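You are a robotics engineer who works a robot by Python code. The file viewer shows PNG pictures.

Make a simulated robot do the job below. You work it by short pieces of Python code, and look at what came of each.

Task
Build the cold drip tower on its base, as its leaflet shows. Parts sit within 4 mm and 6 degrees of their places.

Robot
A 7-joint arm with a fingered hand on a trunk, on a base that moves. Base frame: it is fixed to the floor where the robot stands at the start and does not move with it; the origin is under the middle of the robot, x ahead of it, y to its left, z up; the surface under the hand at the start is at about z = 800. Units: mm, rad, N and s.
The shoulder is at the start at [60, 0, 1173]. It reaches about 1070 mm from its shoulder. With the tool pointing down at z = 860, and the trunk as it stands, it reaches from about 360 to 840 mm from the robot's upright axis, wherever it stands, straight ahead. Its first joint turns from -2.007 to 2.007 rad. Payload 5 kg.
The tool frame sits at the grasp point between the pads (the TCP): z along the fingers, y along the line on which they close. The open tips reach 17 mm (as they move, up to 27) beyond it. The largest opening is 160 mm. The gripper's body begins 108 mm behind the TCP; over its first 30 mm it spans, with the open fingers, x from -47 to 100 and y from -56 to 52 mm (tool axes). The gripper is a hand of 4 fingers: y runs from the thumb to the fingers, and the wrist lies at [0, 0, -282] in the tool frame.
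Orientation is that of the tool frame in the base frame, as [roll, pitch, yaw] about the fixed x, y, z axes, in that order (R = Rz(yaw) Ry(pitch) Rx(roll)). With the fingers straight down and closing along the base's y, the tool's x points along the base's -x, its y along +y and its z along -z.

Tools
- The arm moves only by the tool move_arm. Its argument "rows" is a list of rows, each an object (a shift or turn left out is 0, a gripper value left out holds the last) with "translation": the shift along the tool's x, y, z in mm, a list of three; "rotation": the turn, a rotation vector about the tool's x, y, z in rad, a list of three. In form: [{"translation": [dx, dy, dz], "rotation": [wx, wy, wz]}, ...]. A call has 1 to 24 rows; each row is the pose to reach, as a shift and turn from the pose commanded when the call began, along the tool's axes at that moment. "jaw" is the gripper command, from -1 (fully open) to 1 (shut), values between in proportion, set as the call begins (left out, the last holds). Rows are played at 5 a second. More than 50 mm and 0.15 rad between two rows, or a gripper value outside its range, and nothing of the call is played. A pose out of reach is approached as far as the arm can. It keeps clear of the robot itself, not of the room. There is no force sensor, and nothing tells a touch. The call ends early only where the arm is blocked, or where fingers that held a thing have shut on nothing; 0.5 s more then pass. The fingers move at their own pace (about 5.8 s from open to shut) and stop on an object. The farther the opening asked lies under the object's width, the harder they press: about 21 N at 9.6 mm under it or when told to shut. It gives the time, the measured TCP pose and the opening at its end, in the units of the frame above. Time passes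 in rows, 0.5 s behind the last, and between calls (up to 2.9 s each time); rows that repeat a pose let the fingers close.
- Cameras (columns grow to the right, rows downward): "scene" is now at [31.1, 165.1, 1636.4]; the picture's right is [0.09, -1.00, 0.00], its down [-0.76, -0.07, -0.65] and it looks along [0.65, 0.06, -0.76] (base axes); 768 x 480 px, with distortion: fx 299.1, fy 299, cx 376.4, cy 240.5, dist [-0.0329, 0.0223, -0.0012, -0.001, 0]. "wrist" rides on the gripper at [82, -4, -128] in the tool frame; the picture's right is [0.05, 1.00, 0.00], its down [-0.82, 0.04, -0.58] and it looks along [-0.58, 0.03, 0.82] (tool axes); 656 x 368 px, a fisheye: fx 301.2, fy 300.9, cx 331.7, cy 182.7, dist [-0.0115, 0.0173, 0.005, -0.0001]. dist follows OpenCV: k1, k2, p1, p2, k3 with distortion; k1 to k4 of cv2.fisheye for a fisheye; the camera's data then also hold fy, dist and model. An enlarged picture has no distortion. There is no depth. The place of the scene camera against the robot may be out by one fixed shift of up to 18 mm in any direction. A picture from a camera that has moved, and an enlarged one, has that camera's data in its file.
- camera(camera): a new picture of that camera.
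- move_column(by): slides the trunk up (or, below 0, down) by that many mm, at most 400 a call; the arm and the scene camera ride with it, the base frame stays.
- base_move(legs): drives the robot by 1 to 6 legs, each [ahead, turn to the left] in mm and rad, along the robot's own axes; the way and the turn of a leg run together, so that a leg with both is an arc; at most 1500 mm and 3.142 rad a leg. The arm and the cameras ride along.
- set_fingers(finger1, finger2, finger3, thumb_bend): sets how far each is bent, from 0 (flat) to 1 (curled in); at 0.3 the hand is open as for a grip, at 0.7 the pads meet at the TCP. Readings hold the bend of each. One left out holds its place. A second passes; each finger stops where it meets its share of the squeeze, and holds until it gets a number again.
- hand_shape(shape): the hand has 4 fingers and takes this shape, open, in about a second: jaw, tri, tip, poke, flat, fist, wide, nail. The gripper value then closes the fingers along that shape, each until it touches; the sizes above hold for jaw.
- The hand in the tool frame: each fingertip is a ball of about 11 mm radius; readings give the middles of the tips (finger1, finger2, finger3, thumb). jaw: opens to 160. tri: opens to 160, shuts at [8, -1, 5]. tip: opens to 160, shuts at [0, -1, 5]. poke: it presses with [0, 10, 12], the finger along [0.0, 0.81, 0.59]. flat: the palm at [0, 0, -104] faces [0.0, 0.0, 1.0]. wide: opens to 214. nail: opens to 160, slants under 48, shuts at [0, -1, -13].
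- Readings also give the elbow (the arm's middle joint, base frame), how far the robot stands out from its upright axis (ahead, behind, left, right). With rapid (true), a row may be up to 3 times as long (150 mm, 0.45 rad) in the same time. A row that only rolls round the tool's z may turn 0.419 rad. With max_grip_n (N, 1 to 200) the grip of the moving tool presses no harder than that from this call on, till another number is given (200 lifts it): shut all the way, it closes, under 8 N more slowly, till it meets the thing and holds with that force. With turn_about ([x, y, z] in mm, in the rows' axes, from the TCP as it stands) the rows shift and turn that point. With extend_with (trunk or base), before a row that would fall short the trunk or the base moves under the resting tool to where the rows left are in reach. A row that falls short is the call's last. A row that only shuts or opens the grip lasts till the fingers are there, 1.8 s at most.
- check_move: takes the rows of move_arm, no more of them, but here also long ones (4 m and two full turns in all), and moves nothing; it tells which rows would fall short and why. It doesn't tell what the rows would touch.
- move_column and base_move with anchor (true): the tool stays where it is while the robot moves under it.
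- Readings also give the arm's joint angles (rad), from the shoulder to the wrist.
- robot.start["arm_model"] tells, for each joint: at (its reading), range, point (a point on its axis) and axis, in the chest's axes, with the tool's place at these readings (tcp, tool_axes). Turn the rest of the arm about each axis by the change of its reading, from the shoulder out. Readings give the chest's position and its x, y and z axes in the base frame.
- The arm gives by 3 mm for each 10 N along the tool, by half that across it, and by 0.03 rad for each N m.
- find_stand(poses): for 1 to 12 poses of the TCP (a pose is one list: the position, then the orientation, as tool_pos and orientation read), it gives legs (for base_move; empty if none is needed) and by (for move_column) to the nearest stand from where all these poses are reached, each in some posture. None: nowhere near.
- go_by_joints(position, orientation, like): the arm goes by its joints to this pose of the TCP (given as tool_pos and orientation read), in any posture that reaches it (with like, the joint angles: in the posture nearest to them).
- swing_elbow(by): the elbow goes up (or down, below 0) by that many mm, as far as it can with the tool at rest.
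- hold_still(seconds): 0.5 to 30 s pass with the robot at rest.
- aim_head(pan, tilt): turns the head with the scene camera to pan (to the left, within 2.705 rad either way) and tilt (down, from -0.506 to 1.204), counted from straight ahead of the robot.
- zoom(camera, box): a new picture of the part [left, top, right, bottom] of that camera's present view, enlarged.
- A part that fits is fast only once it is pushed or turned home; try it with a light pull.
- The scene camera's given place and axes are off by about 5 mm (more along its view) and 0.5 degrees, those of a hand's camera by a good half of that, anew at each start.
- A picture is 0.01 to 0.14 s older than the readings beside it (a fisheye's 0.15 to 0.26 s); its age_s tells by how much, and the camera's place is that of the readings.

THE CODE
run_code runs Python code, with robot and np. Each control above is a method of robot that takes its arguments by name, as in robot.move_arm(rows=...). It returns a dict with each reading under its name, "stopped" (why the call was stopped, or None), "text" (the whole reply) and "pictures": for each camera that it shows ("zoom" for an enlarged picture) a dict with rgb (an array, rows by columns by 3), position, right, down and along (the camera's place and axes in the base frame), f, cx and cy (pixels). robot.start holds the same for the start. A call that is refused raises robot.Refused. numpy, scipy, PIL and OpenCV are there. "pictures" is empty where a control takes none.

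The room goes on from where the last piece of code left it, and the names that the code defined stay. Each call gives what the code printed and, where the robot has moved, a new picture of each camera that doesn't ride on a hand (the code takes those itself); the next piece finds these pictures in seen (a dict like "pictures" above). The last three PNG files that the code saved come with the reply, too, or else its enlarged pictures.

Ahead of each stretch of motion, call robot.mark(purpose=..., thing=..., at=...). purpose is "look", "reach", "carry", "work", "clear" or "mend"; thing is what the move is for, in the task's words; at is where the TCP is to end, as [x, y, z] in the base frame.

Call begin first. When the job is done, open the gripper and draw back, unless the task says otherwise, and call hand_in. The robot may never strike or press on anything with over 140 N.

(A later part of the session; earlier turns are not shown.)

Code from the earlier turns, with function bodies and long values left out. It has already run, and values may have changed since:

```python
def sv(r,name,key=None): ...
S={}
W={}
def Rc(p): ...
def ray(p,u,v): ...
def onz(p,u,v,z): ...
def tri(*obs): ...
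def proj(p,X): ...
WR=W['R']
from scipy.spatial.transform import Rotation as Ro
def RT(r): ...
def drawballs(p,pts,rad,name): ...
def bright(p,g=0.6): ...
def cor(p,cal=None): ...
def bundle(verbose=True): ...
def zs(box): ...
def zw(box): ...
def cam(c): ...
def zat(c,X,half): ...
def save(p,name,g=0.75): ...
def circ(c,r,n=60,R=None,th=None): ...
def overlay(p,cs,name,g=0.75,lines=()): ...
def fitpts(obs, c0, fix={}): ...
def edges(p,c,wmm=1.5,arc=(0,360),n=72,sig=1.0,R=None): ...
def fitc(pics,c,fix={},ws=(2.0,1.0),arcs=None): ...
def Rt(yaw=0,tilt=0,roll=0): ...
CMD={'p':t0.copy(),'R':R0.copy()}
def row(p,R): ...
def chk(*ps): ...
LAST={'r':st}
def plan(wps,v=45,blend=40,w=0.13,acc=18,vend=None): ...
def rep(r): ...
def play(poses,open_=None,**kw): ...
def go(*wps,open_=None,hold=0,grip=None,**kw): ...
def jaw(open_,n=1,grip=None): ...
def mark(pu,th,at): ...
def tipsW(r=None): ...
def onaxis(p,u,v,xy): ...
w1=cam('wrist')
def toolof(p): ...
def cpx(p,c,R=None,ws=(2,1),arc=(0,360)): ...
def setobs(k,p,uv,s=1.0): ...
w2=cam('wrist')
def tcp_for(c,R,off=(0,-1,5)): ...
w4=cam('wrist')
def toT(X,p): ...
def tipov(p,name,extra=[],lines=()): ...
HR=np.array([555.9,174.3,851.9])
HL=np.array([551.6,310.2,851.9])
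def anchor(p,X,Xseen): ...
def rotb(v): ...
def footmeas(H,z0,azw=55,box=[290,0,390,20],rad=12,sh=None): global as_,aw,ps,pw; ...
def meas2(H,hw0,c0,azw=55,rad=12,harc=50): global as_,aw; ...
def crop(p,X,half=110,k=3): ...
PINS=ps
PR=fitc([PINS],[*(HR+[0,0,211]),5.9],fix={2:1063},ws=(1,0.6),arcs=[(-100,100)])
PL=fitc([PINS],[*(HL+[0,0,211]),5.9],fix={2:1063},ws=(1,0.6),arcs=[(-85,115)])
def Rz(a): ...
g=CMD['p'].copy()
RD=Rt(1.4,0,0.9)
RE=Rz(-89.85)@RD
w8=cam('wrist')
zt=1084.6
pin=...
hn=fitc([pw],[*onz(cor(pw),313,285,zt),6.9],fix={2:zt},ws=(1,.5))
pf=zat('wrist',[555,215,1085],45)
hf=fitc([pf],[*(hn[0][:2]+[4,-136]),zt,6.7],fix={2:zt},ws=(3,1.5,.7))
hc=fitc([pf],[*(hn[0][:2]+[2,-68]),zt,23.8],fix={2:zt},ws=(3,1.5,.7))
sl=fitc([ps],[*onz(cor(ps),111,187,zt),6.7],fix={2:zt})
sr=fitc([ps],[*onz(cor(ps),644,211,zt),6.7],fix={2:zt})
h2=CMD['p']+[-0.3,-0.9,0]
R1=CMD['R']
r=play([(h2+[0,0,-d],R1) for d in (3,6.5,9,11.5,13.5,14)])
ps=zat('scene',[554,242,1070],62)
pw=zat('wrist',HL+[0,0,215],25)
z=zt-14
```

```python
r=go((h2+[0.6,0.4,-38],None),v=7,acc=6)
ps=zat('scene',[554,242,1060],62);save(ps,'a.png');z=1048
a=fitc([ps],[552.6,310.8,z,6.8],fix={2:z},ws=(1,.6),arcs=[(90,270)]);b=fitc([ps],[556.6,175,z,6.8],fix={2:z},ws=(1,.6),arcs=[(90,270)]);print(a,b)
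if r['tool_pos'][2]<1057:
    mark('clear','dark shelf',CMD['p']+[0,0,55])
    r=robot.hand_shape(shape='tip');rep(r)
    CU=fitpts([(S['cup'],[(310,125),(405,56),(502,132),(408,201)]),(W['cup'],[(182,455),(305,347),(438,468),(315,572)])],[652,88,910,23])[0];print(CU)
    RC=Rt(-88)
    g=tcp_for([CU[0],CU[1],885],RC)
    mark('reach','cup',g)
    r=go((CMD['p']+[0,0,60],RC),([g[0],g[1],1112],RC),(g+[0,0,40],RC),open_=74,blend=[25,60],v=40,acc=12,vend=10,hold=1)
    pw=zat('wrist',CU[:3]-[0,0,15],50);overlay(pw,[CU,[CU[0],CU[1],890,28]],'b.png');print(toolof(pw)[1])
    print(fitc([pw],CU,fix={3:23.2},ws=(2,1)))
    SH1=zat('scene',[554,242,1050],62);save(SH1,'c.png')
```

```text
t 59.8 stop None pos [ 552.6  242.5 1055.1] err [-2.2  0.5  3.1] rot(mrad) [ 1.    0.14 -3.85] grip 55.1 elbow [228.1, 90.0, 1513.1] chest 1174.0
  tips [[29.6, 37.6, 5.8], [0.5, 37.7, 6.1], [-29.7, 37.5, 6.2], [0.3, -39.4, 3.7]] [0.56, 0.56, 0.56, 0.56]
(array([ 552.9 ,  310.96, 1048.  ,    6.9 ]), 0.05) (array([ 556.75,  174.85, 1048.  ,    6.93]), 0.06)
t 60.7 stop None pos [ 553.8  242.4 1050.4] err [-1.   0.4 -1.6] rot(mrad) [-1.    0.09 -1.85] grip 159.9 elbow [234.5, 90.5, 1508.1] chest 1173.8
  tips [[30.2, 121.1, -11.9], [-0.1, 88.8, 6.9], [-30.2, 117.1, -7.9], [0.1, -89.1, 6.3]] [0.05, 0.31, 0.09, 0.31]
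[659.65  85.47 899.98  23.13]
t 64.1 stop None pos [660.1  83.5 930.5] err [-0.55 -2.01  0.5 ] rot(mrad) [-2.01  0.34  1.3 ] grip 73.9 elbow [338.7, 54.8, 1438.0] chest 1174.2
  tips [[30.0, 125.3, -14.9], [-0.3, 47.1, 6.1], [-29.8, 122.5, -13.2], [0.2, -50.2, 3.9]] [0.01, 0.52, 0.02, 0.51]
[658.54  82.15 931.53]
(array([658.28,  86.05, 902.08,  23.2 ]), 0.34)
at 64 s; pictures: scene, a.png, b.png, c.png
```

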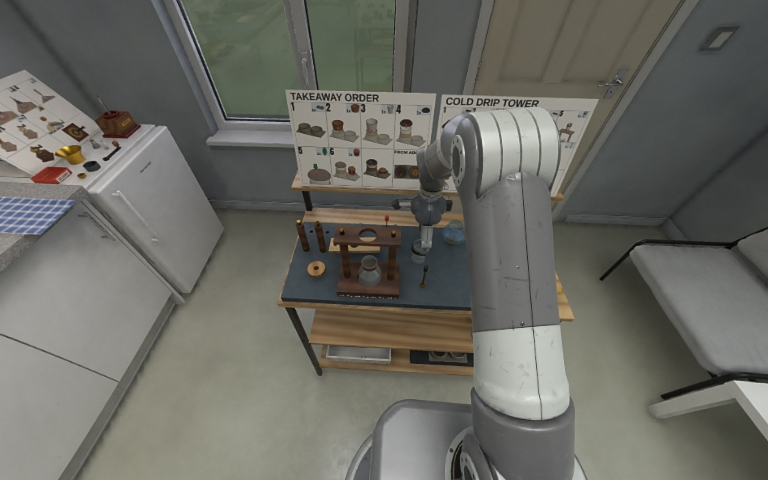

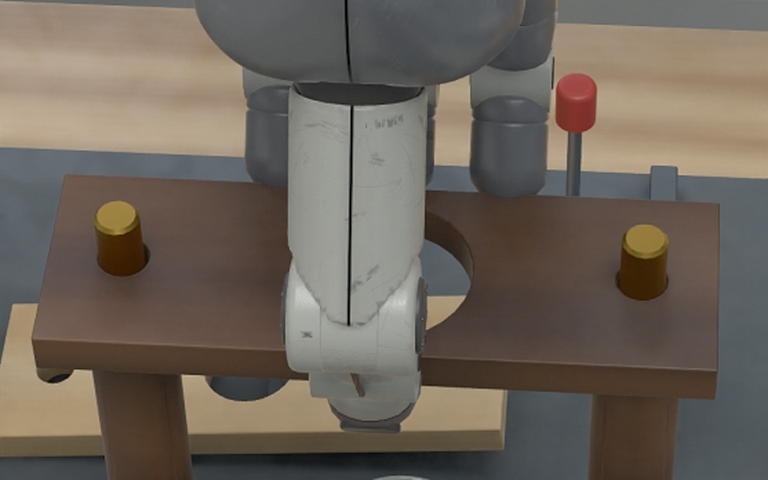

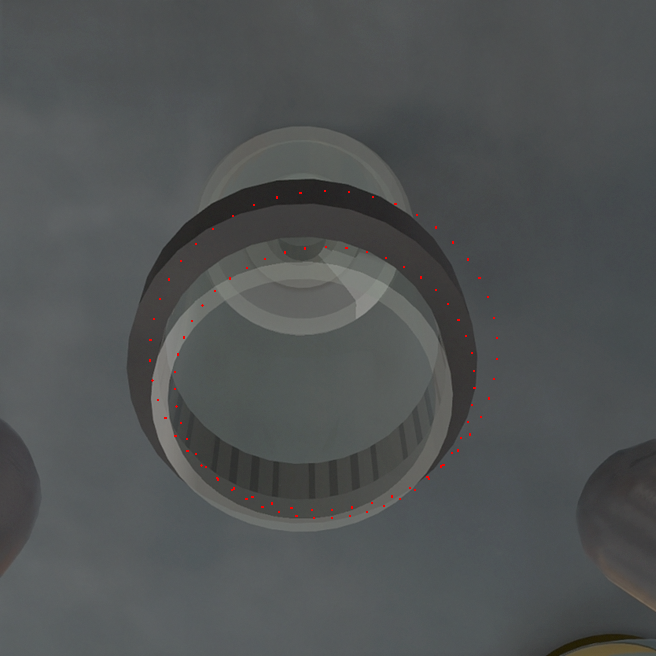

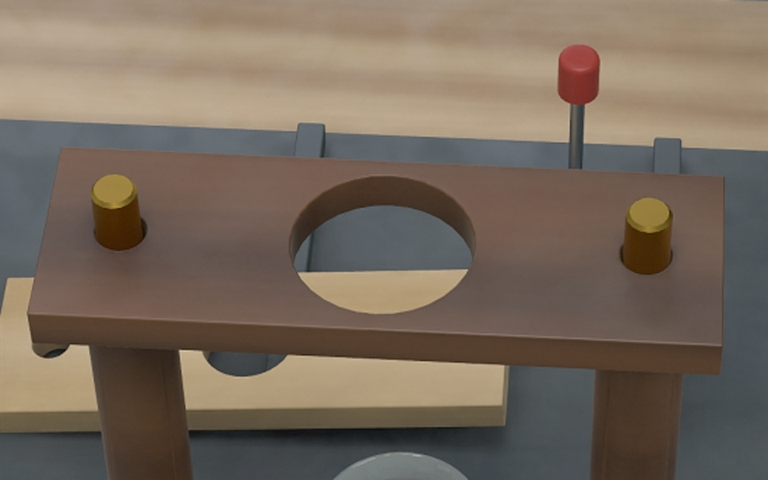

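```python
cu=fitpts([(pw,[(151,405),(303,262),(452,398),(303,531),(195,492),(410,490),(200,305),(405,300)])],CU,{3:23.15});print(cu,toT(cu[0][:3],pw))
SC=fitc([SH1],[554.8,243,1048,24],fix={2:1048},ws=(1.5,0.7));print('shelf hole',SC)
d=toT(cu[0][:3],pw)-[0,-1.3,0];d[2]=0
g=g+CMD['R']@d
r=go((g,None),open_=68,v=16,acc=9)
r=jaw(47)
w9=cam('wrist');save(w9,'a.png');print(toolof(w9)[1])
ps=zat('scene',CU[:3]-[0,0,20],70);tipov(ps,'b.png')
```

```text
(array([656.27,  83.36, 901.25,  23.15]), 0.06) [ 1.38 -2.23 30.28]
shelf hole (array([ 554.6 ,  242.7 , 1048.  ,   23.98]), 0.07)
t 65.4 stop None pos [660.1  87.6 890.2] err [0.43 0.75 0.2 ] rot(mrad) [-2.06  1.52  1.3 ] grip 67.8 elbow [351.3, 61.4, 1420.5] chest 1174.2
  tips [[30.0, 124.1, -13.4], [-0.5, 43.9, 5.9], [-29.7, 120.9, -10.8], [-0.1, -46.5, 4.2]] [0.02, 0.53, 0.04, 0.53]
t 66.9 stop None pos [660.3  87.4 890.1] err [0.63 0.55 0.1 ] rot(mrad) [-2.01  0.34  1.3 ] grip 51.0 elbow [351.3, 61.4, 1420.5] chest 1174.2
  tips [[30.2, 107.3, -1.0], [0.6, 34.0, 6.1], [-30.1, 110.4, -3.0], [0.5, -38.2, 4.1]] [0.15, 0.58, 0.14, 0.57]
[657.33  86.61 890.34]
at 67 s; pictures: scene, a.png, b.png
```

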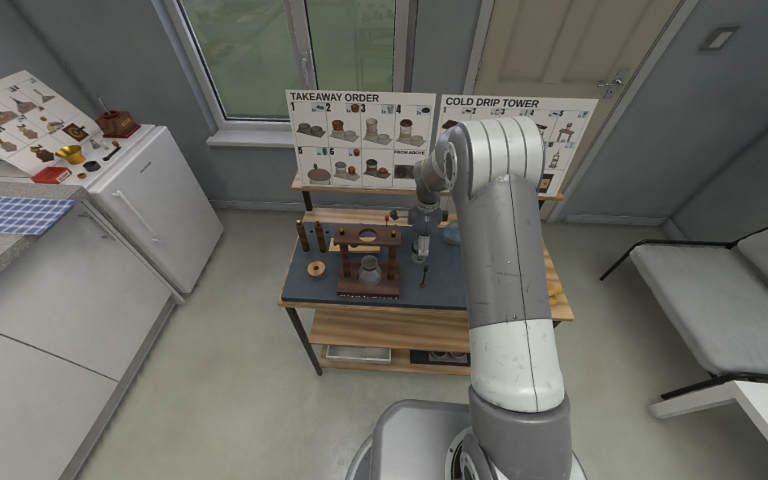

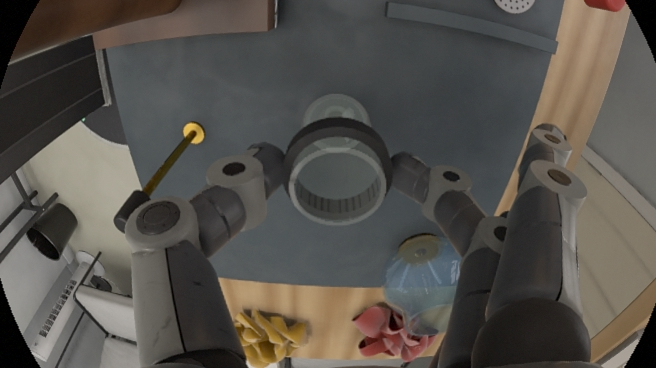

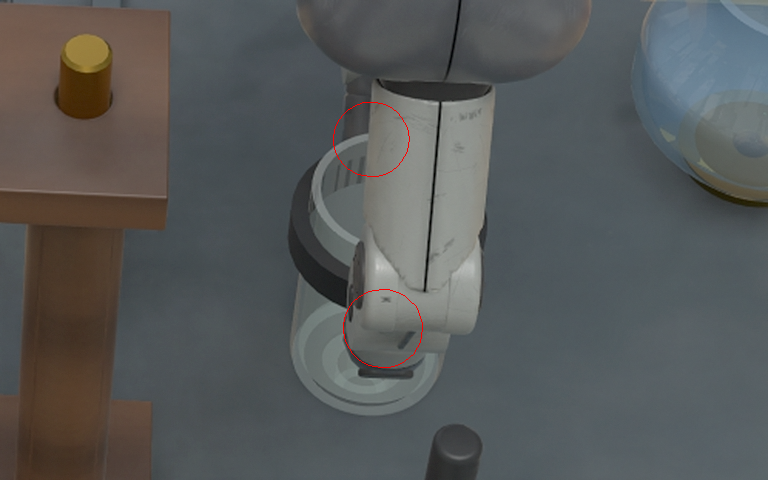

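```python
h=np.array([555.0,244.0,1120])
mark('carry','cup',h-[0,0,60])
r=go((g+[0,0,285],None),(h+[0,0,55],None),(h,None),blend=[55,30],v=42,acc=7,vend=9,hold=2)
pw=zat('wrist',[554.6,242.7,1065],42);ps=zat('scene',[554.6,242.7,1070],50);print(toolof(pw)[1])
overlay(pw,[],'a.png');overlay(ps,[SC[0]],'b.png')
```

```text
t 70.8 stop None pos [ 556.1  245.4 1118.8] err [ 1.1  1.4 -1.2] rot(mrad) [-2.01  0.34  1.3 ] grip 51.0 elbow [216.8, 86.4, 1521.7] chest 1174.2
  tips [[30.5, 99.7, 2.6], [-0.1, 36.0, 5.8], [-30.5, 107.1, -0.8], [0.5, -38.2, 4.1]] [0.23, 0.58, 0.16, 0.57]
[ 554.84  244.95 1119.67]
at 71 s; pictures: scene, a.png, b.png
```

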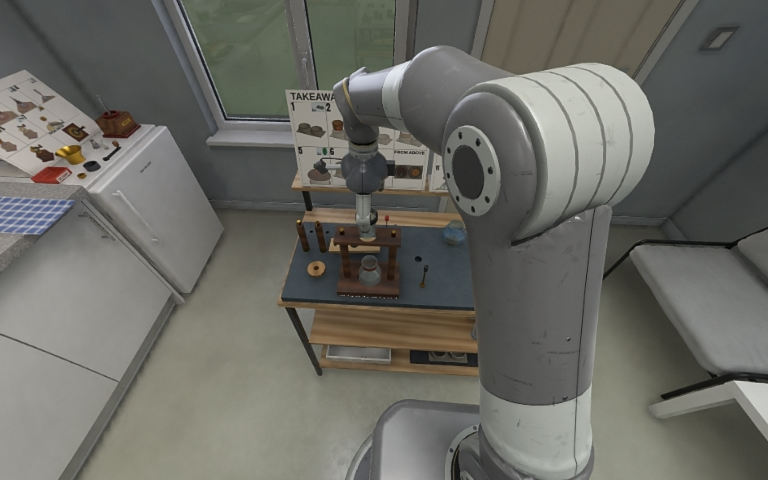

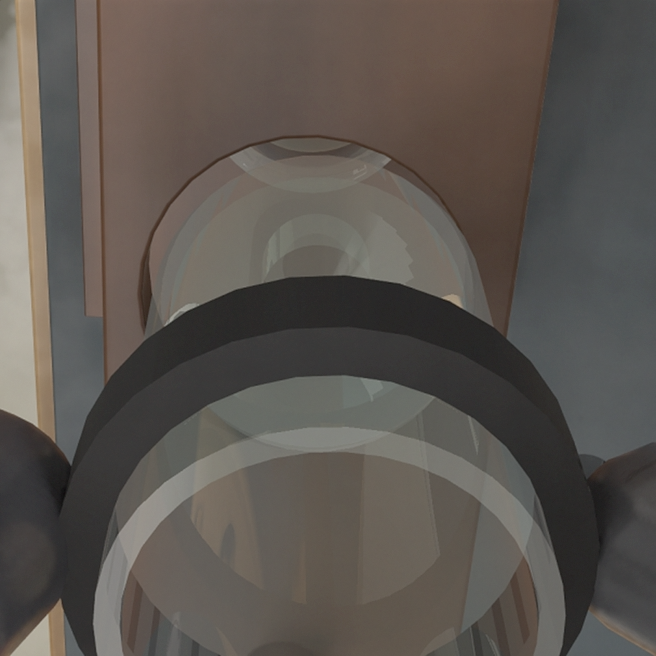

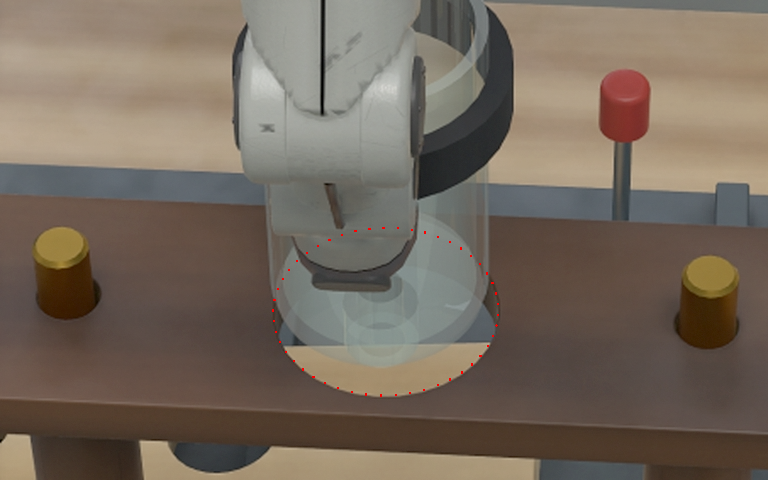

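```python
H=SC[0][:3]
hw=fitpts([(pw,[(139,290),(146,240),(175,190),(225,153),(305,135),(370,146),(425,178),(452,215)])],[*H,24],{2:1048,3:24.2});print(hw)
aw=anchor(pw,H,hw[0][:3])
ow=(aw,[(149,262),(178,197),(230,155),(310,138),(390,157),(440,198),(468,245),(482,295)]);os_=(ps,[(272,280),(283,320),(320,355),(380,368),(440,354),(478,320),(490,285)])
cb=fitpts([ow,os_],[*H[:2],1054,23],{3:23});print(cb,cb[0][:3]-H)
cb=fitpts([ow,os_],[*H[:2],1054,23]);print(cb,cb[0][:3]-H)
col=fitpts([(aw,[(62,530),(90,440),(170,368),(325,327),(480,368),(570,450),(598,535)])],[*H[:2],1120,28],{2:1120});print('collar',col,col[0][:3]-H)
overlay(crop(aw,H,200,1.7),[cb[0]],'a.png',1);overlay(crop(ps,H,150,2.3),[cb[0]],'b.png',1)
```

```text
(array([ 551.95,  241.48, 1048.  ,   24.2 ]), 0.08)
(array([ 555.07,  245.18, 1053.7 ,   23.  ]), 0.3) [0.47 2.48 5.7 ]
(array([ 555.06,  244.62, 1055.87,   24.  ]), 0.21) [0.46 1.92 7.87]
collar (array([ 556.93,  243.57, 1120.  ,   28.24]), 0.05) [ 2.33  0.88 72.  ]
at 71 s; pictures: a.png, b.png
```

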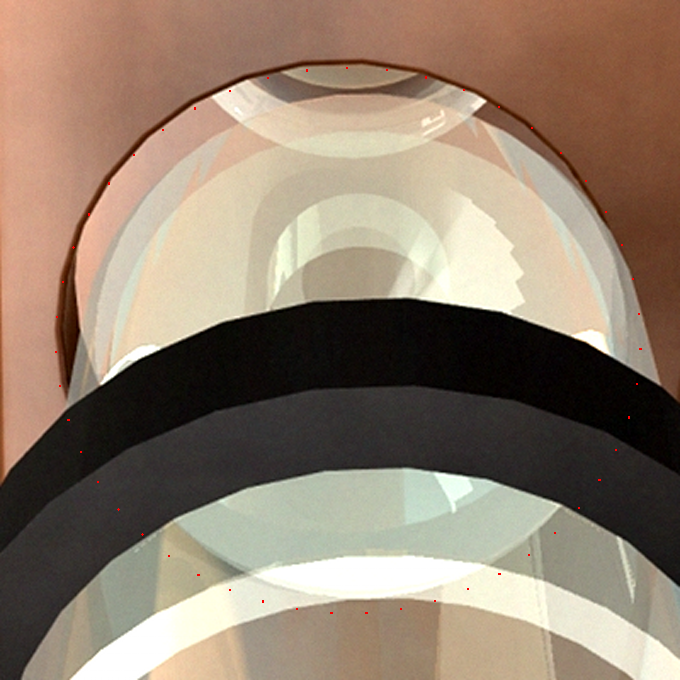

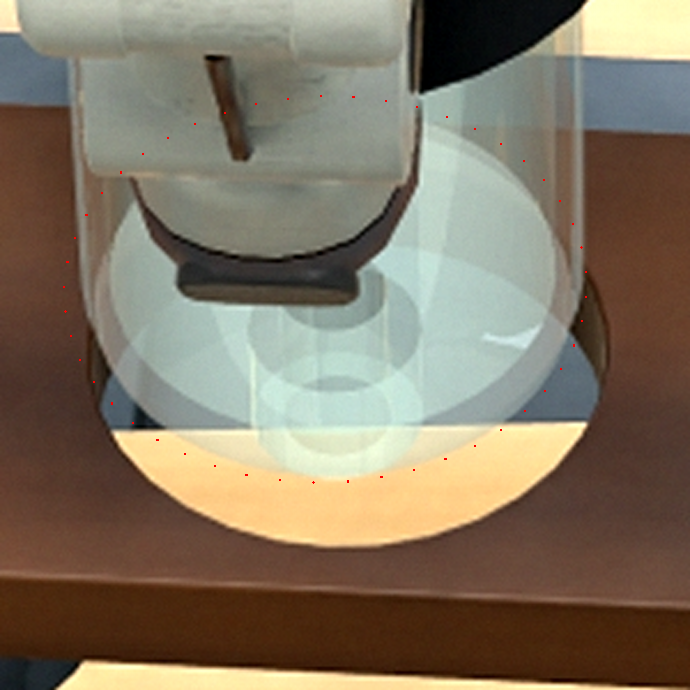

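```python
ca=crop(aw,H,200,1.7);cs=crop(ps,H,150,2.3)
ow=(ca,[(100,255),(150,175),(230,120),(355,93),(480,120),(570,180),(628,275)]);os_=(cs,[(85,300),(110,375),(190,443),(335,478),(470,440),(555,365),(583,290)])
cb=fitpts([ow,os_],[*H[:2],1054,23]);print(cb,cb[0][:3]-H)
d=H-cb[0][:3]
assert np.abs(d[:2]).max()<3.5
h2=CMD['p']+[d[0],d[1],0];R1=CMD['R']
r=play([(h2+[0,0,-d],R1) for d in (1,3.5,7,11,14,14.5)])
pw=zat('wrist',[554.6,242.7,1065],42);ps=zat('scene',[554.6,242.7,1070],50);print(toolof(pw)[1])
overlay(pw,[],'a.png');overlay(ps,[SC[0]],'b.png')
```

```text
(array([ 555.9 ,  243.97, 1054.98,   22.86]), 0.16) [1.3  1.28 6.98]
t 72.2 stop None pos [ 555.2  242.6 1106.3] err [ 1.5  -0.12  0.8 ] rot(mrad) [-2.01  0.34 -0.7 ] grip 51.0 elbow [218.7, 85.0, 1520.1] chest 1174.2
  tips [[30.5, 99.7, 2.6], [-0.1, 36.0, 5.8], [-30.5, 107.1, -0.8], [0.5, -38.2, 4.1]] [0.23, 0.58, 0.16, 0.57]
[ 552.56  242.52 1107.07]
at 72 s; pictures: scene, a.png, b.png
```

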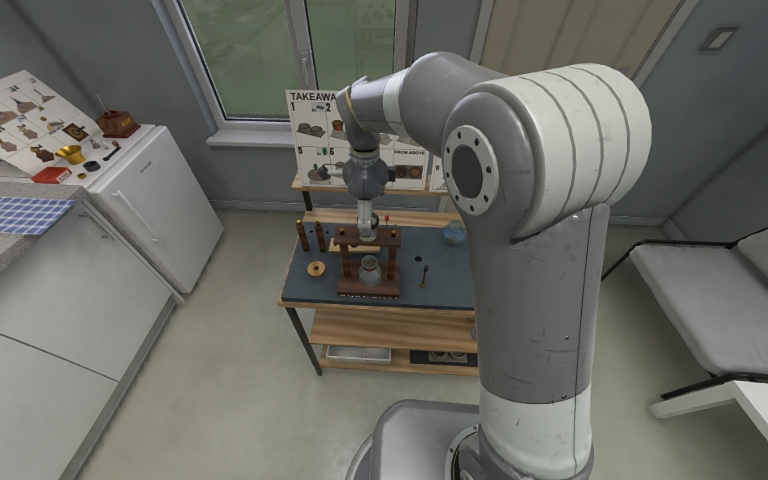

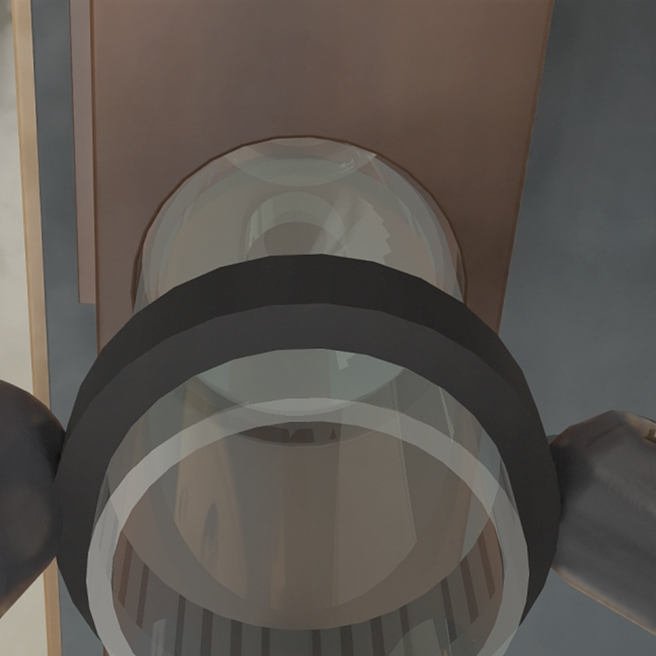

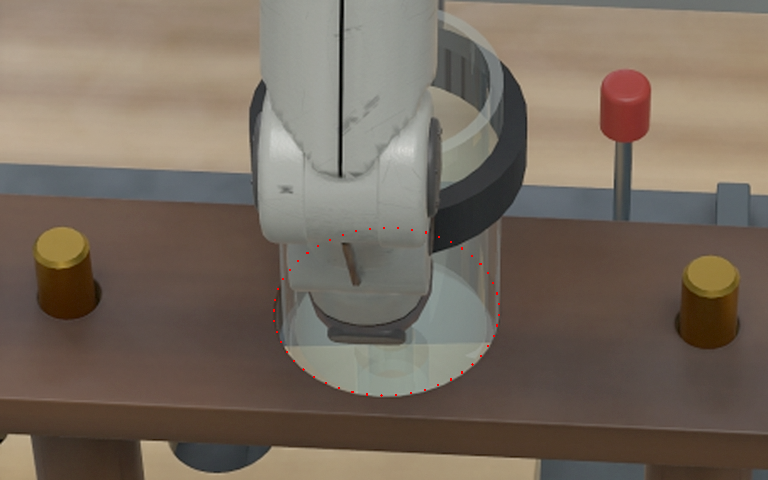

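```python
r=go(([h2[0]-0.6,h2[1]+0.2,1058.8],None),v=12,acc=7,vend=5)
ps=zat('scene',[554.6,242.7,1040],60);save(ps,'a.png')
print('leaflet shelf corner',tri((cor(w4),320,140),(cor(S['pt']),105,178)))
FD=fitc([PINS,W['l1'],WR],[761.8,202,827,17.5],ws=(2,1.5,1));print('disc',FD)
FD=FD[0]
print('knob top',onaxis(PINS,579,58,FD[:2]),'knob bot',onaxis(PINS,578,90,FD[:2]),'r',21/PINS['f']*((np.r_[FD[:2],905]-PINS['position'])@PINS['along']))
print('cup inner',fitpts([(S['cup'],[(321,126),(405,67),(491,132),(408,191)]),(W['cup'],[(196,455),(305,362),(423,468),(315,558)])],[659,85,900,20]))
print('cup floor',fitpts([(S['cup'],[(300,310),(378,372),(455,318)])],[659,85,828,20],{0:CU[0],1:CU[1]}),onaxis(S['cup'],373,316,CU[:2]))
pz=zat('scene',[762,202,865],45);overlay(pz,[FD],'b.png')
```

```text
t 73.9 stop None pos [ 554.4  243.5 1061. ] err [1.3  0.58 2.2 ] rot(mrad) [-1.94 -1.66  1.3 ] grip 51.0 elbow [232.3, 91.6, 1512.0] chest 1174.3
  tips [[29.9, 96.2, 3.5], [-0.1, 36.0, 5.8], [-30.5, 107.1, -0.8], [0.5, -38.2, 4.1]] [0.26, 0.58, 0.16, 0.57]
leaflet shelf corner (array([802.75, 532.91, 986.7 ]), np.float64(0.5))
disc (array([763.4 , 201.61, 827.34,  18.76]), 0.1)
knob top [763.41 201.52 913.48] knob bot [763.41 201.44 898.27] r 7.081036508857304
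cup inner (array([658.93,  85.6 , 901.22,  20.32]), 0.2)
cup floor (array([659.65,  85.47, 828.6 ,  20.77]), 0.01) [659.61  85.2  824.74]
at 74 s; pictures: scene, a.png, b.png
```

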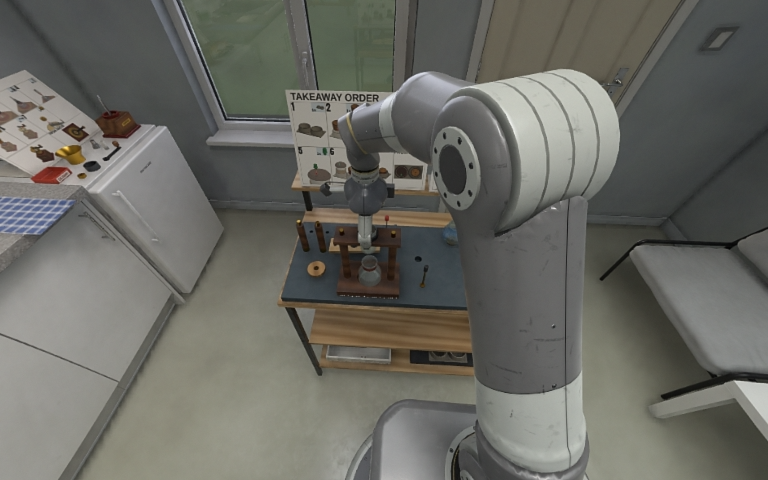

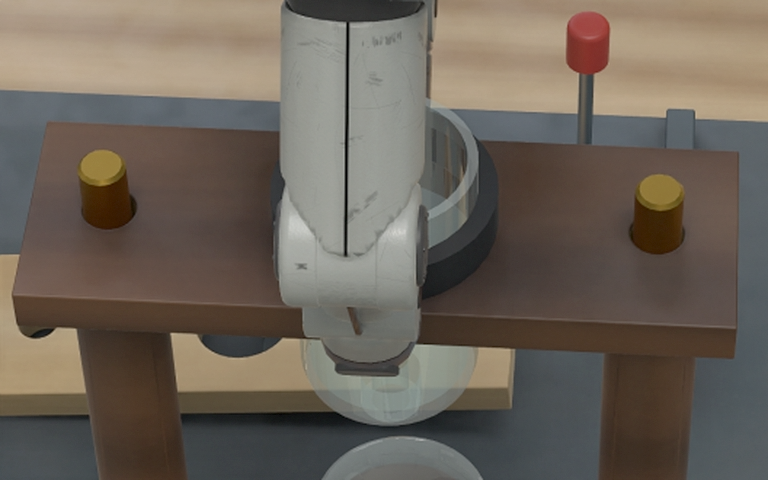

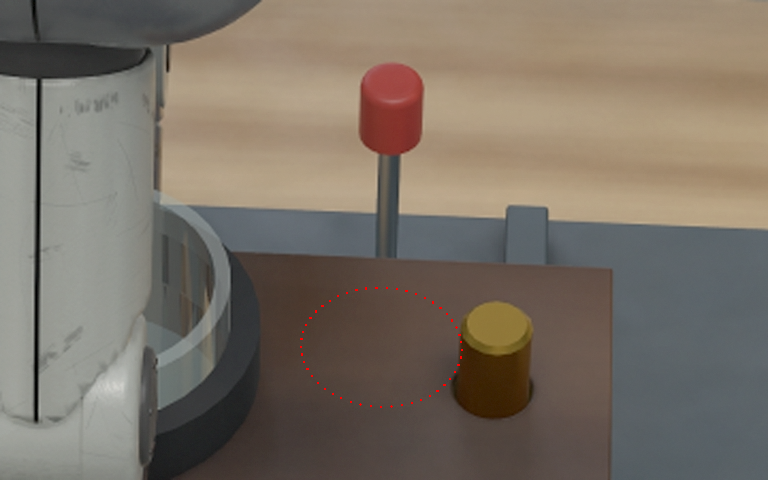

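```python
mark('clear','cup',CMD['p']+[0,0,55])
r=jaw(70)
RF=Rt(55)
g=tcp_for([763,201.6,908],RF)
mark('reach','filter',g)
wps=[(CMD['p']+[0,0,58],RC),([745,204,1110],Rt(40)),(g+[0,0,90],RF),(g+[0,0,32],RF)]
try: r=go(*wps,blend=[25,50,25],v=42,w=0.24,acc=14,vend=12,hold=1)
except robot.Refused as e:
    print(e); r=go(*wps,blend=[25,50,25],v=48,w=0.145,acc=18,vend=16)
pw=zat('wrist',[763,201.6,880],55);overlay(pw,[FD,[763.4,201.6,913,7],[763.4,201.6,898,7]],'a.png');print(toolof(pw)[1],r['joint angles'])
CUPS=zat('scene',[554.6,242.7,1045],60);overlay(CUPS,[[554.6,242.7,1069.5,23.1],[554.6,242.7,1048,28]],'b.png')
```

```text
t 75.4 stop None pos [ 553.5  243.3 1059.1] err [0.4  0.38 0.3 ] rot(mrad) [-2.01  0.34  1.3 ] grip 70.3 elbow [232.3, 91.6, 1512.0] chest 1174.2
  tips [[30.4, 123.9, -14.2], [0.5, 46.0, 5.8], [-29.9, 121.1, -10.4], [-0.5, -48.4, 3.7]] [0.01, 0.52, 0.04, 0.53]
row 4 steps farther than a row can; nothing moved
t 80.5 stop None pos [759.2 204.5 951.1] err [-2.98  2.33  6.1 ] rot(mrad) [ -9.78 -47.88 -24.78] grip 65.8 elbow [402.2, 58.5, 1348.6] chest 1174.0
  tips [[30.4, 123.3, -12.9], [0.5, 46.0, 5.8], [-29.9, 124.4, -14.6], [-0.3, -42.2, 4.6]] [0.02, 0.52, 0.02, 0.55]
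[757.41 206.28 949.72] [-0.133, 1.009, 0.333, 1.007, -0.714, 1.337, -2.433]
at 80 s; pictures: scene, a.png, b.png
```

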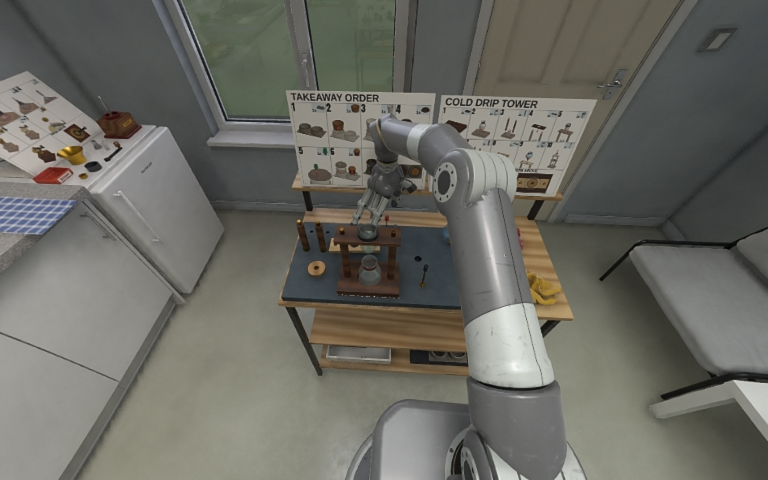

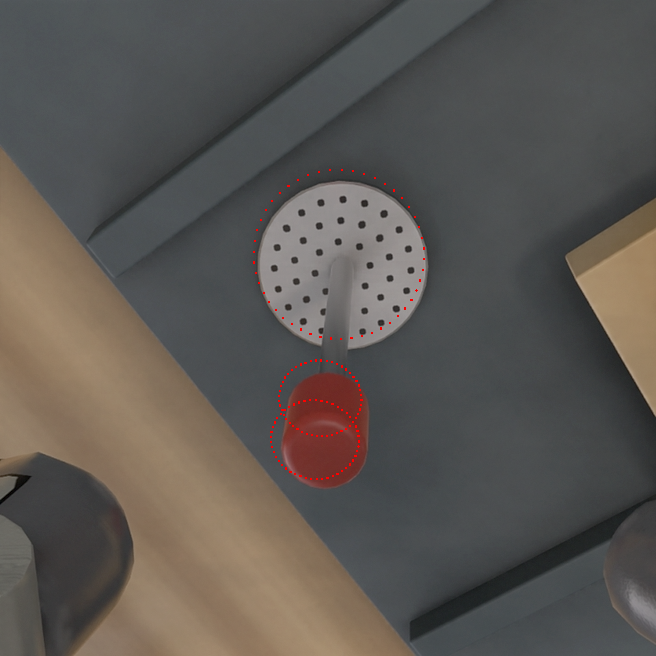

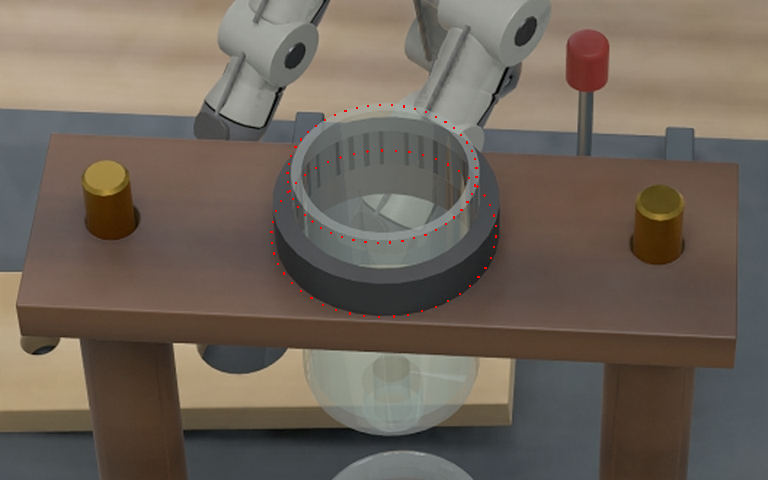

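```python
w10=cam('wrist');save(w10,'a.png');print(toolof(w10)[1])
save(zs([330,140,450,240]),'b.png')
save(zw([60,120,330,368]),'c.png')
print(LAST['r']['text'])
```

```text
[757.41 206.28 949.72]
clock: 80.5
tool_pos: [759.2, 204.5, 951.1]
orientation: [-3.097, 0.02, -2.206]
grip_width: 65.8
shape: tip
bend: [0.02, 0.52, 0.02, 0.55]
fingertips: [[30.4, 123.3, -12.9], [0.5, 46.0, 5.8], [-29.9, 124.4, -14.6], [-0.3, -42.2, 4.6]]
joint angles: [-0.133, 1.009, 0.333, 1.007, -0.714, 1.337, -2.433]
elbow: [402.2, 58.5, 1348.6]
joints allow a turn about the tool's z of: [6.283, -0.524]
trunk travel left (down, up): [-782.0, 208.0]
robot x, y, heading: [-0.2, -0.7, -0.002]
stands out: [837.0, 302.0, 345.0, 345.0]
chest position: [-4.6, -0.4, 1174.0]
chest axes: [[1.0, 0.0003, 0.0034], [-0.0003, 1.0, 0.0003], [-0.0034, -0.0003, 1.0]]
head pan, tilt: [0.091, 0.866]
at 80 s; pictures: a.png, b.png, c.png
```

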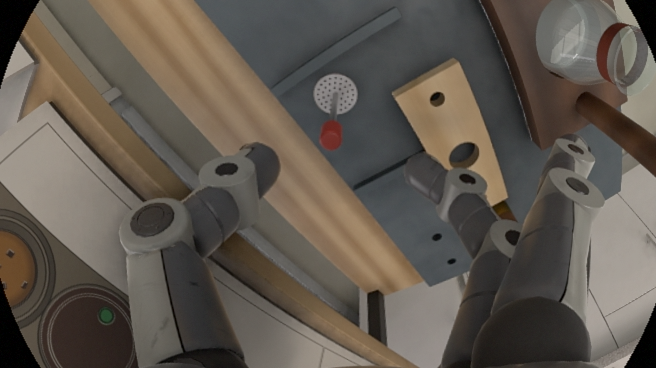

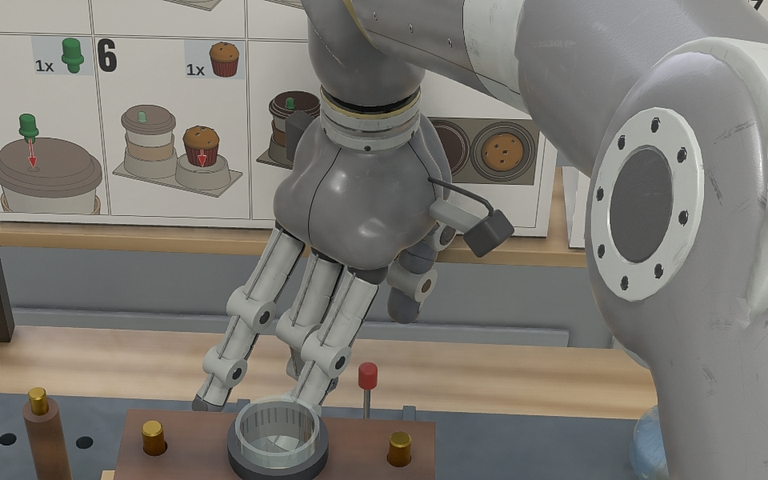

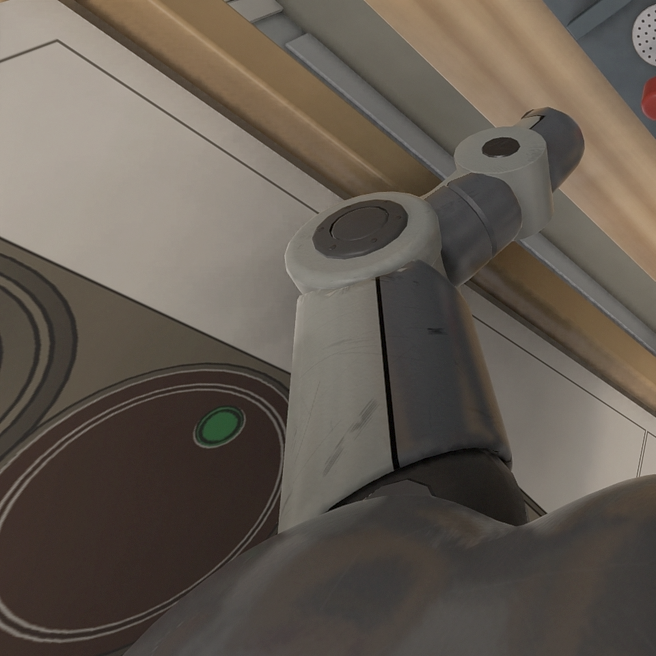

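```python
zb=zs([330,140,450,240])
print('leaflet corner',tri((cor(w10),50,101),(cor(zb),547,237),(cor(w1),328,258)))
X=tri((cor(w10),50,101),(cor(zb),547,237),(cor(w1),328,258))[0]
print('ledge edge',onz(cor(zb),547,251,X[2]),onz(cor(zb),100,232,X[2]),onz(cor(S['pt']),105,178,X[2]))
print('leaflet top',tri((cor(w10),106,317),(cor(zb),436,146)))
mark('mend','filter',[752,204,985])
r=go(([752,204,985],None),v=16,acc=10)
save(zs([330,140,450,240]),'b.png');w11=cam('wrist');save(w11,'a.png')
```

```text
leaflet corner (array([862.14,  71.91, 959.59]), np.float64(7.0))
ledge edge [849.75  77.37 959.59] [841.73 407.32 959.59] [834.24 547.44 959.59]
leaflet top (array([ 861.96,  167.6 , 1034.5 ]), np.float64(4.4))
t 81.8 stop None pos [751.8 203.4 985.5] err [-0.2 -0.6  0.5] rot(mrad) [-2.8   1.23  0.66] grip 72.2 elbow [395.3, 55.3, 1360.3] chest 1173.6
  tips [[30.4, 123.3, -12.9], [0.5, 46.0, 5.8], [-29.9, 124.4, -14.6], [0.1, -49.8, 4.2]] [0.02, 0.52, 0.02, 0.52]
at 82 s; pictures: scene, b.png, a.png
```

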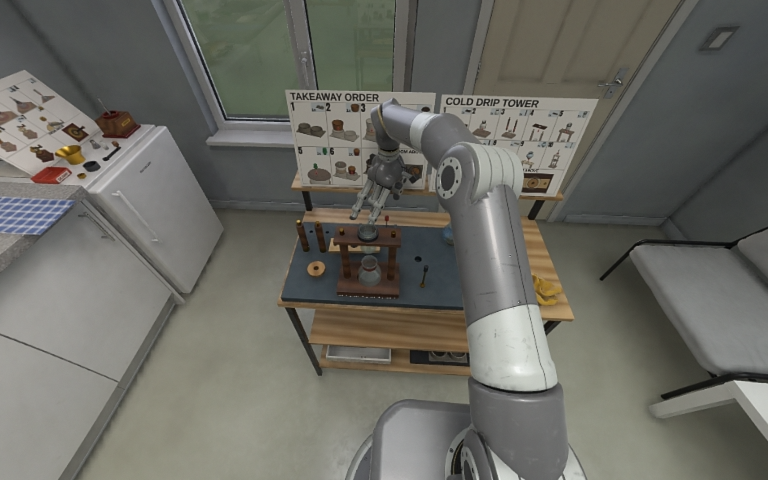

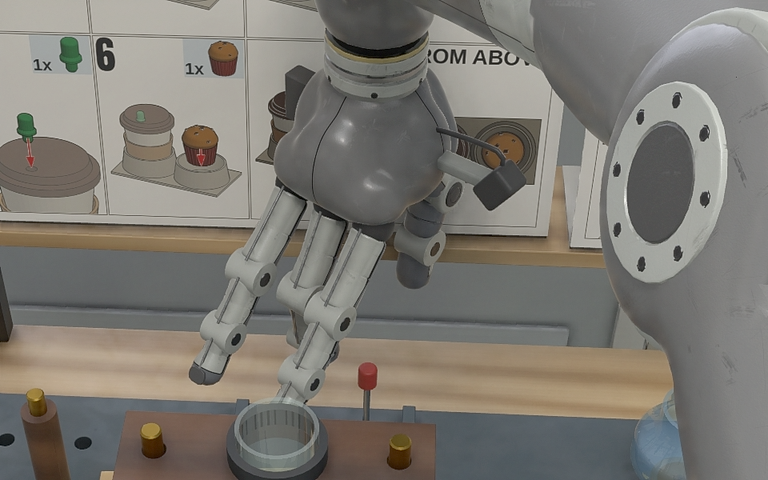

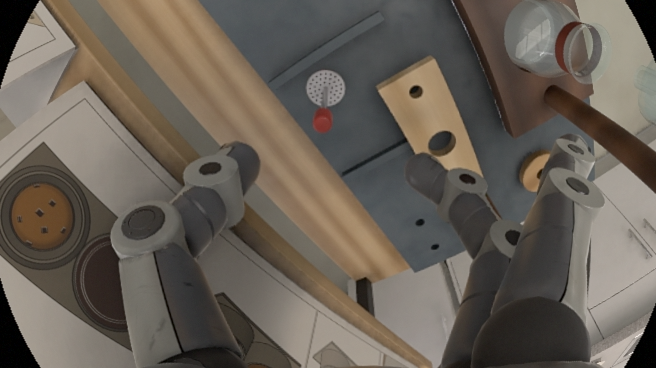

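```python
X,e=tri((cor(w10),50,101),(cor(w11),86,82),(cor(zb),547,237),(cor(w1),353,265));print('leaflet corner',X,e)
print('ledge edge',onz(cor(zb),547,251,X[2]),onz(cor(zb),100,232,X[2]),onz(cor(S['pt']),105,178,X[2]))
print('muffin',tri((cor(w11),39,213),(cor(zb),502,151)))
pw=zat('wrist',[763,201.6,880],55)
FW=fitc([pw],FD,fix={3:18.76},ws=(3,2,1));print(FW,toolof(pw)[1])
overlay(pw,[FW[0],[*FW[0][:2],FW[0][2]+86,7],[*FW[0][:2],FW[0][2]+71,7]],'a.png')
save(w2,'b.png')
```

```text
leaflet corner [837.22  82.43 981.25] 2.4
ledge edge [823.38  80.42 981.25] [815.61 399.85 981.25] [808.52 535.5  981.25]
muffin (array([ 840.06,  119.77, 1052.12]), np.float64(0.6))
(array([762.76, 204.71, 828.56,  18.76]), 0.05) [751.07 206.4  985.29]
at 82 s; pictures: a.png, b.png
```

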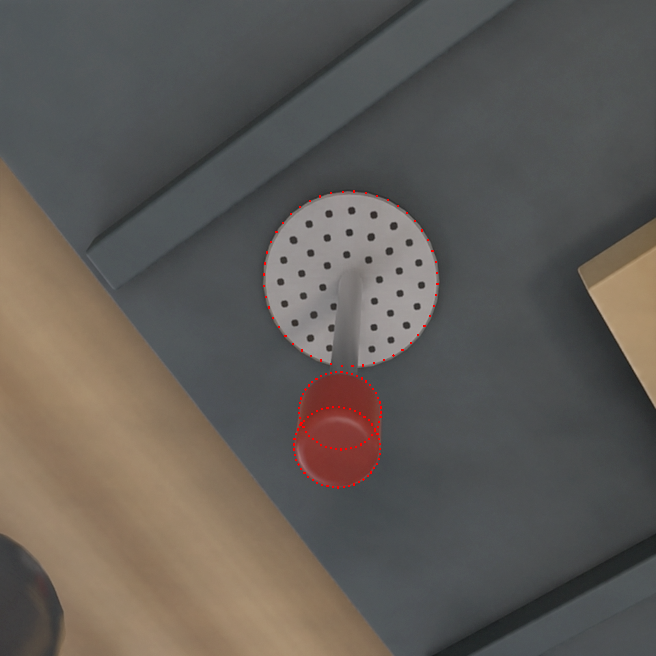

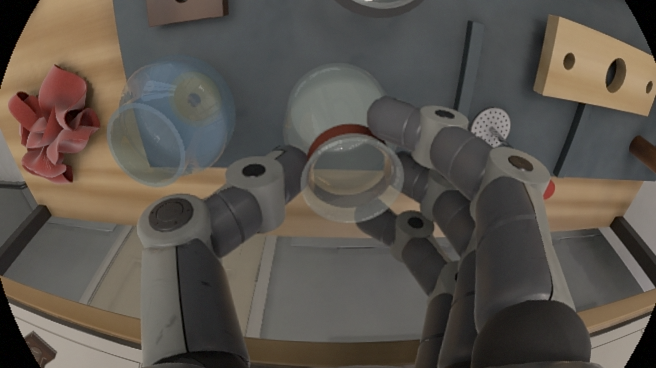

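```python
RF=Rt(12,8)
g=tcp_for([763.4,201.9,907.7],RF,(0,-1.5,5))
mark('reach','filter',g)
r=go((g+[0,0,50],RF),(g,RF),open_=30,v=22,w=0.14,acc=12,vend=7,blend=10,hold=1)
pw=zat('wrist',[763,201.6,890],45);print(toolof(pw)[1])
FW=fitc([pw],FD,fix={3:18.76},ws=(3,2,1));print(FW,toT(FW[0][:3]+[0,0,80.4],pw))
tipov(pw,'a.png',[FW[0],[*FW[0][:2],FW[0][2]+86,7],[*FW[0][:2],FW[0][2]+71,7]])
ps=zat('scene',[763,201.6,905],50);tipov(ps,'b.png')
```

```text
t 84.0 stop None pos [762.2 204.  913.5] err [-0.21  0.78  0.85] rot(mrad) [-1.88  1.26  0.93] grip 29.4 elbow [393.2, 59.6, 1362.9] chest 1173.6
  tips [[29.8, 123.6, -15.2], [0.1, 24.7, 6.8], [-29.8, 124.9, -15.2], [0.2, -27.7, 4.2]] [0.02, 0.63, 0.01, 0.63]
[761.67 204.96 915.23]
(array([763.19, 202.46, 827.46,  18.76]), 0.05) [ 0.06 -2.74  7.43]
at 84 s; pictures: scene, a.png, b.png
```

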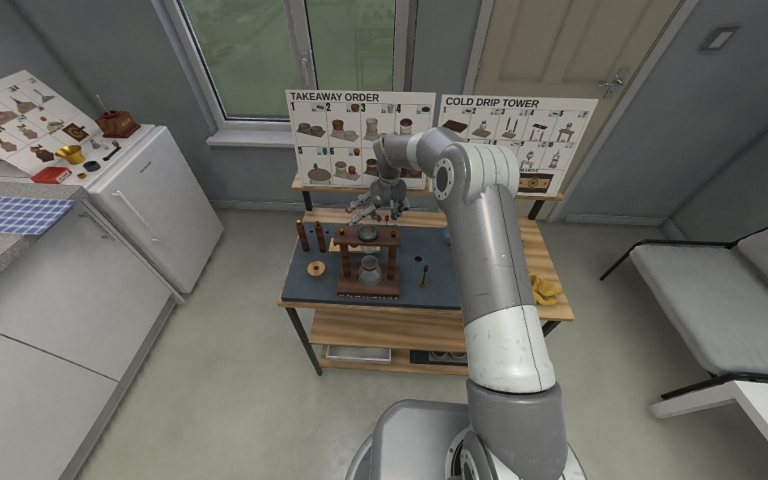

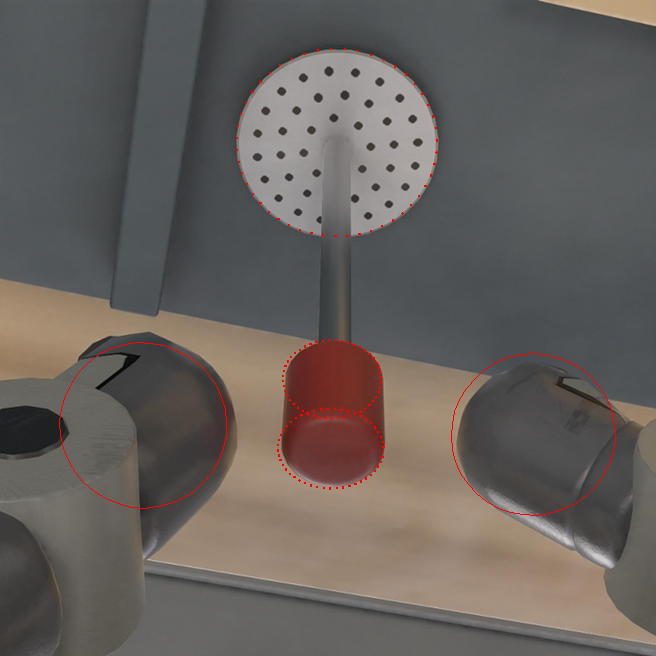

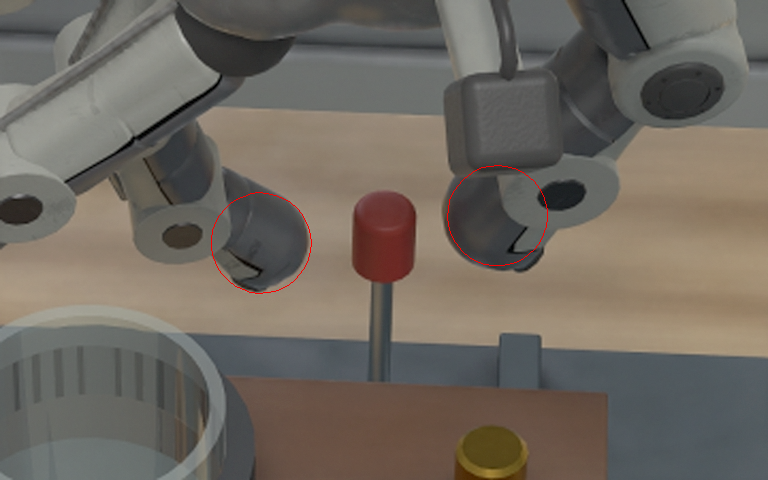

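```python
g=CMD['p']+CMD['R']@np.array([0,-1.4,0])+[0,0,-1.5]
r=play([(g,RF)]*5,open_=6)
CR=fitc([CUPS],[554.6,242.7,1069.3,20.4],fix={2:1069.3},ws=(1,0.6));print('cup mouth',CR)
assert 9<r['grip_width']<14
RG=Rt(58,8)
h=tcp_for([*CR[0][:2],907.7+(1069.5-824)+8],RG,(0,-1.5,5))
mark('carry','filter',h-[0,0,78])
r=go((g+[-12,0,285],RF),(h+[0,0,32],RG),(h,RG),blend=[70,18],v=42,w=0.14,acc=10,vend=9,hold=2)
pw=zat('wrist',[554.6,242.7,1075],38);ps=zat('scene',[554.6,242.7,1085],42);print(toolof(pw)[1])
overlay(pw,[],'a.png');overlay(ps,[CR[0]],'b.png')
```

```text
t 85.5 stop None pos [762.2 203.1 911.3] err [-0.5   1.25  0.15] rot(mrad) [-1.88  1.26  2.93] grip 13.1 elbow [395.1, 60.5, 1361.8] chest 1173.6
  tips [[30.3, 118.6, -9.3], [0.5, 15.3, 5.1], [-30.0, 118.1, -8.3], [0.2, -16.8, 2.6]] [0.07, 0.69, 0.08, 0.67]
cup mouth (array([ 555.73,  242.19, 1069.3 ,   20.48]), 0.05)
t 89.4 stop None pos [ 555.1  240.7 1166.6] err [ 1.01 -1.7   0.45] rot(mrad) [ 1.36  3.35 -0.2 ] grip 13.2 elbow [194.8, 23.1, 1534.4] chest 1173.6
  tips [[29.6, 97.6, 3.7], [0.7, 14.5, 4.8], [-29.8, 94.8, 4.4], [0.2, -16.8, 2.6]] [0.24, 0.69, 0.27, 0.67]
[ 552.6   243.36 1168.12]
at 89 s; pictures: scene, a.png, b.png
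```

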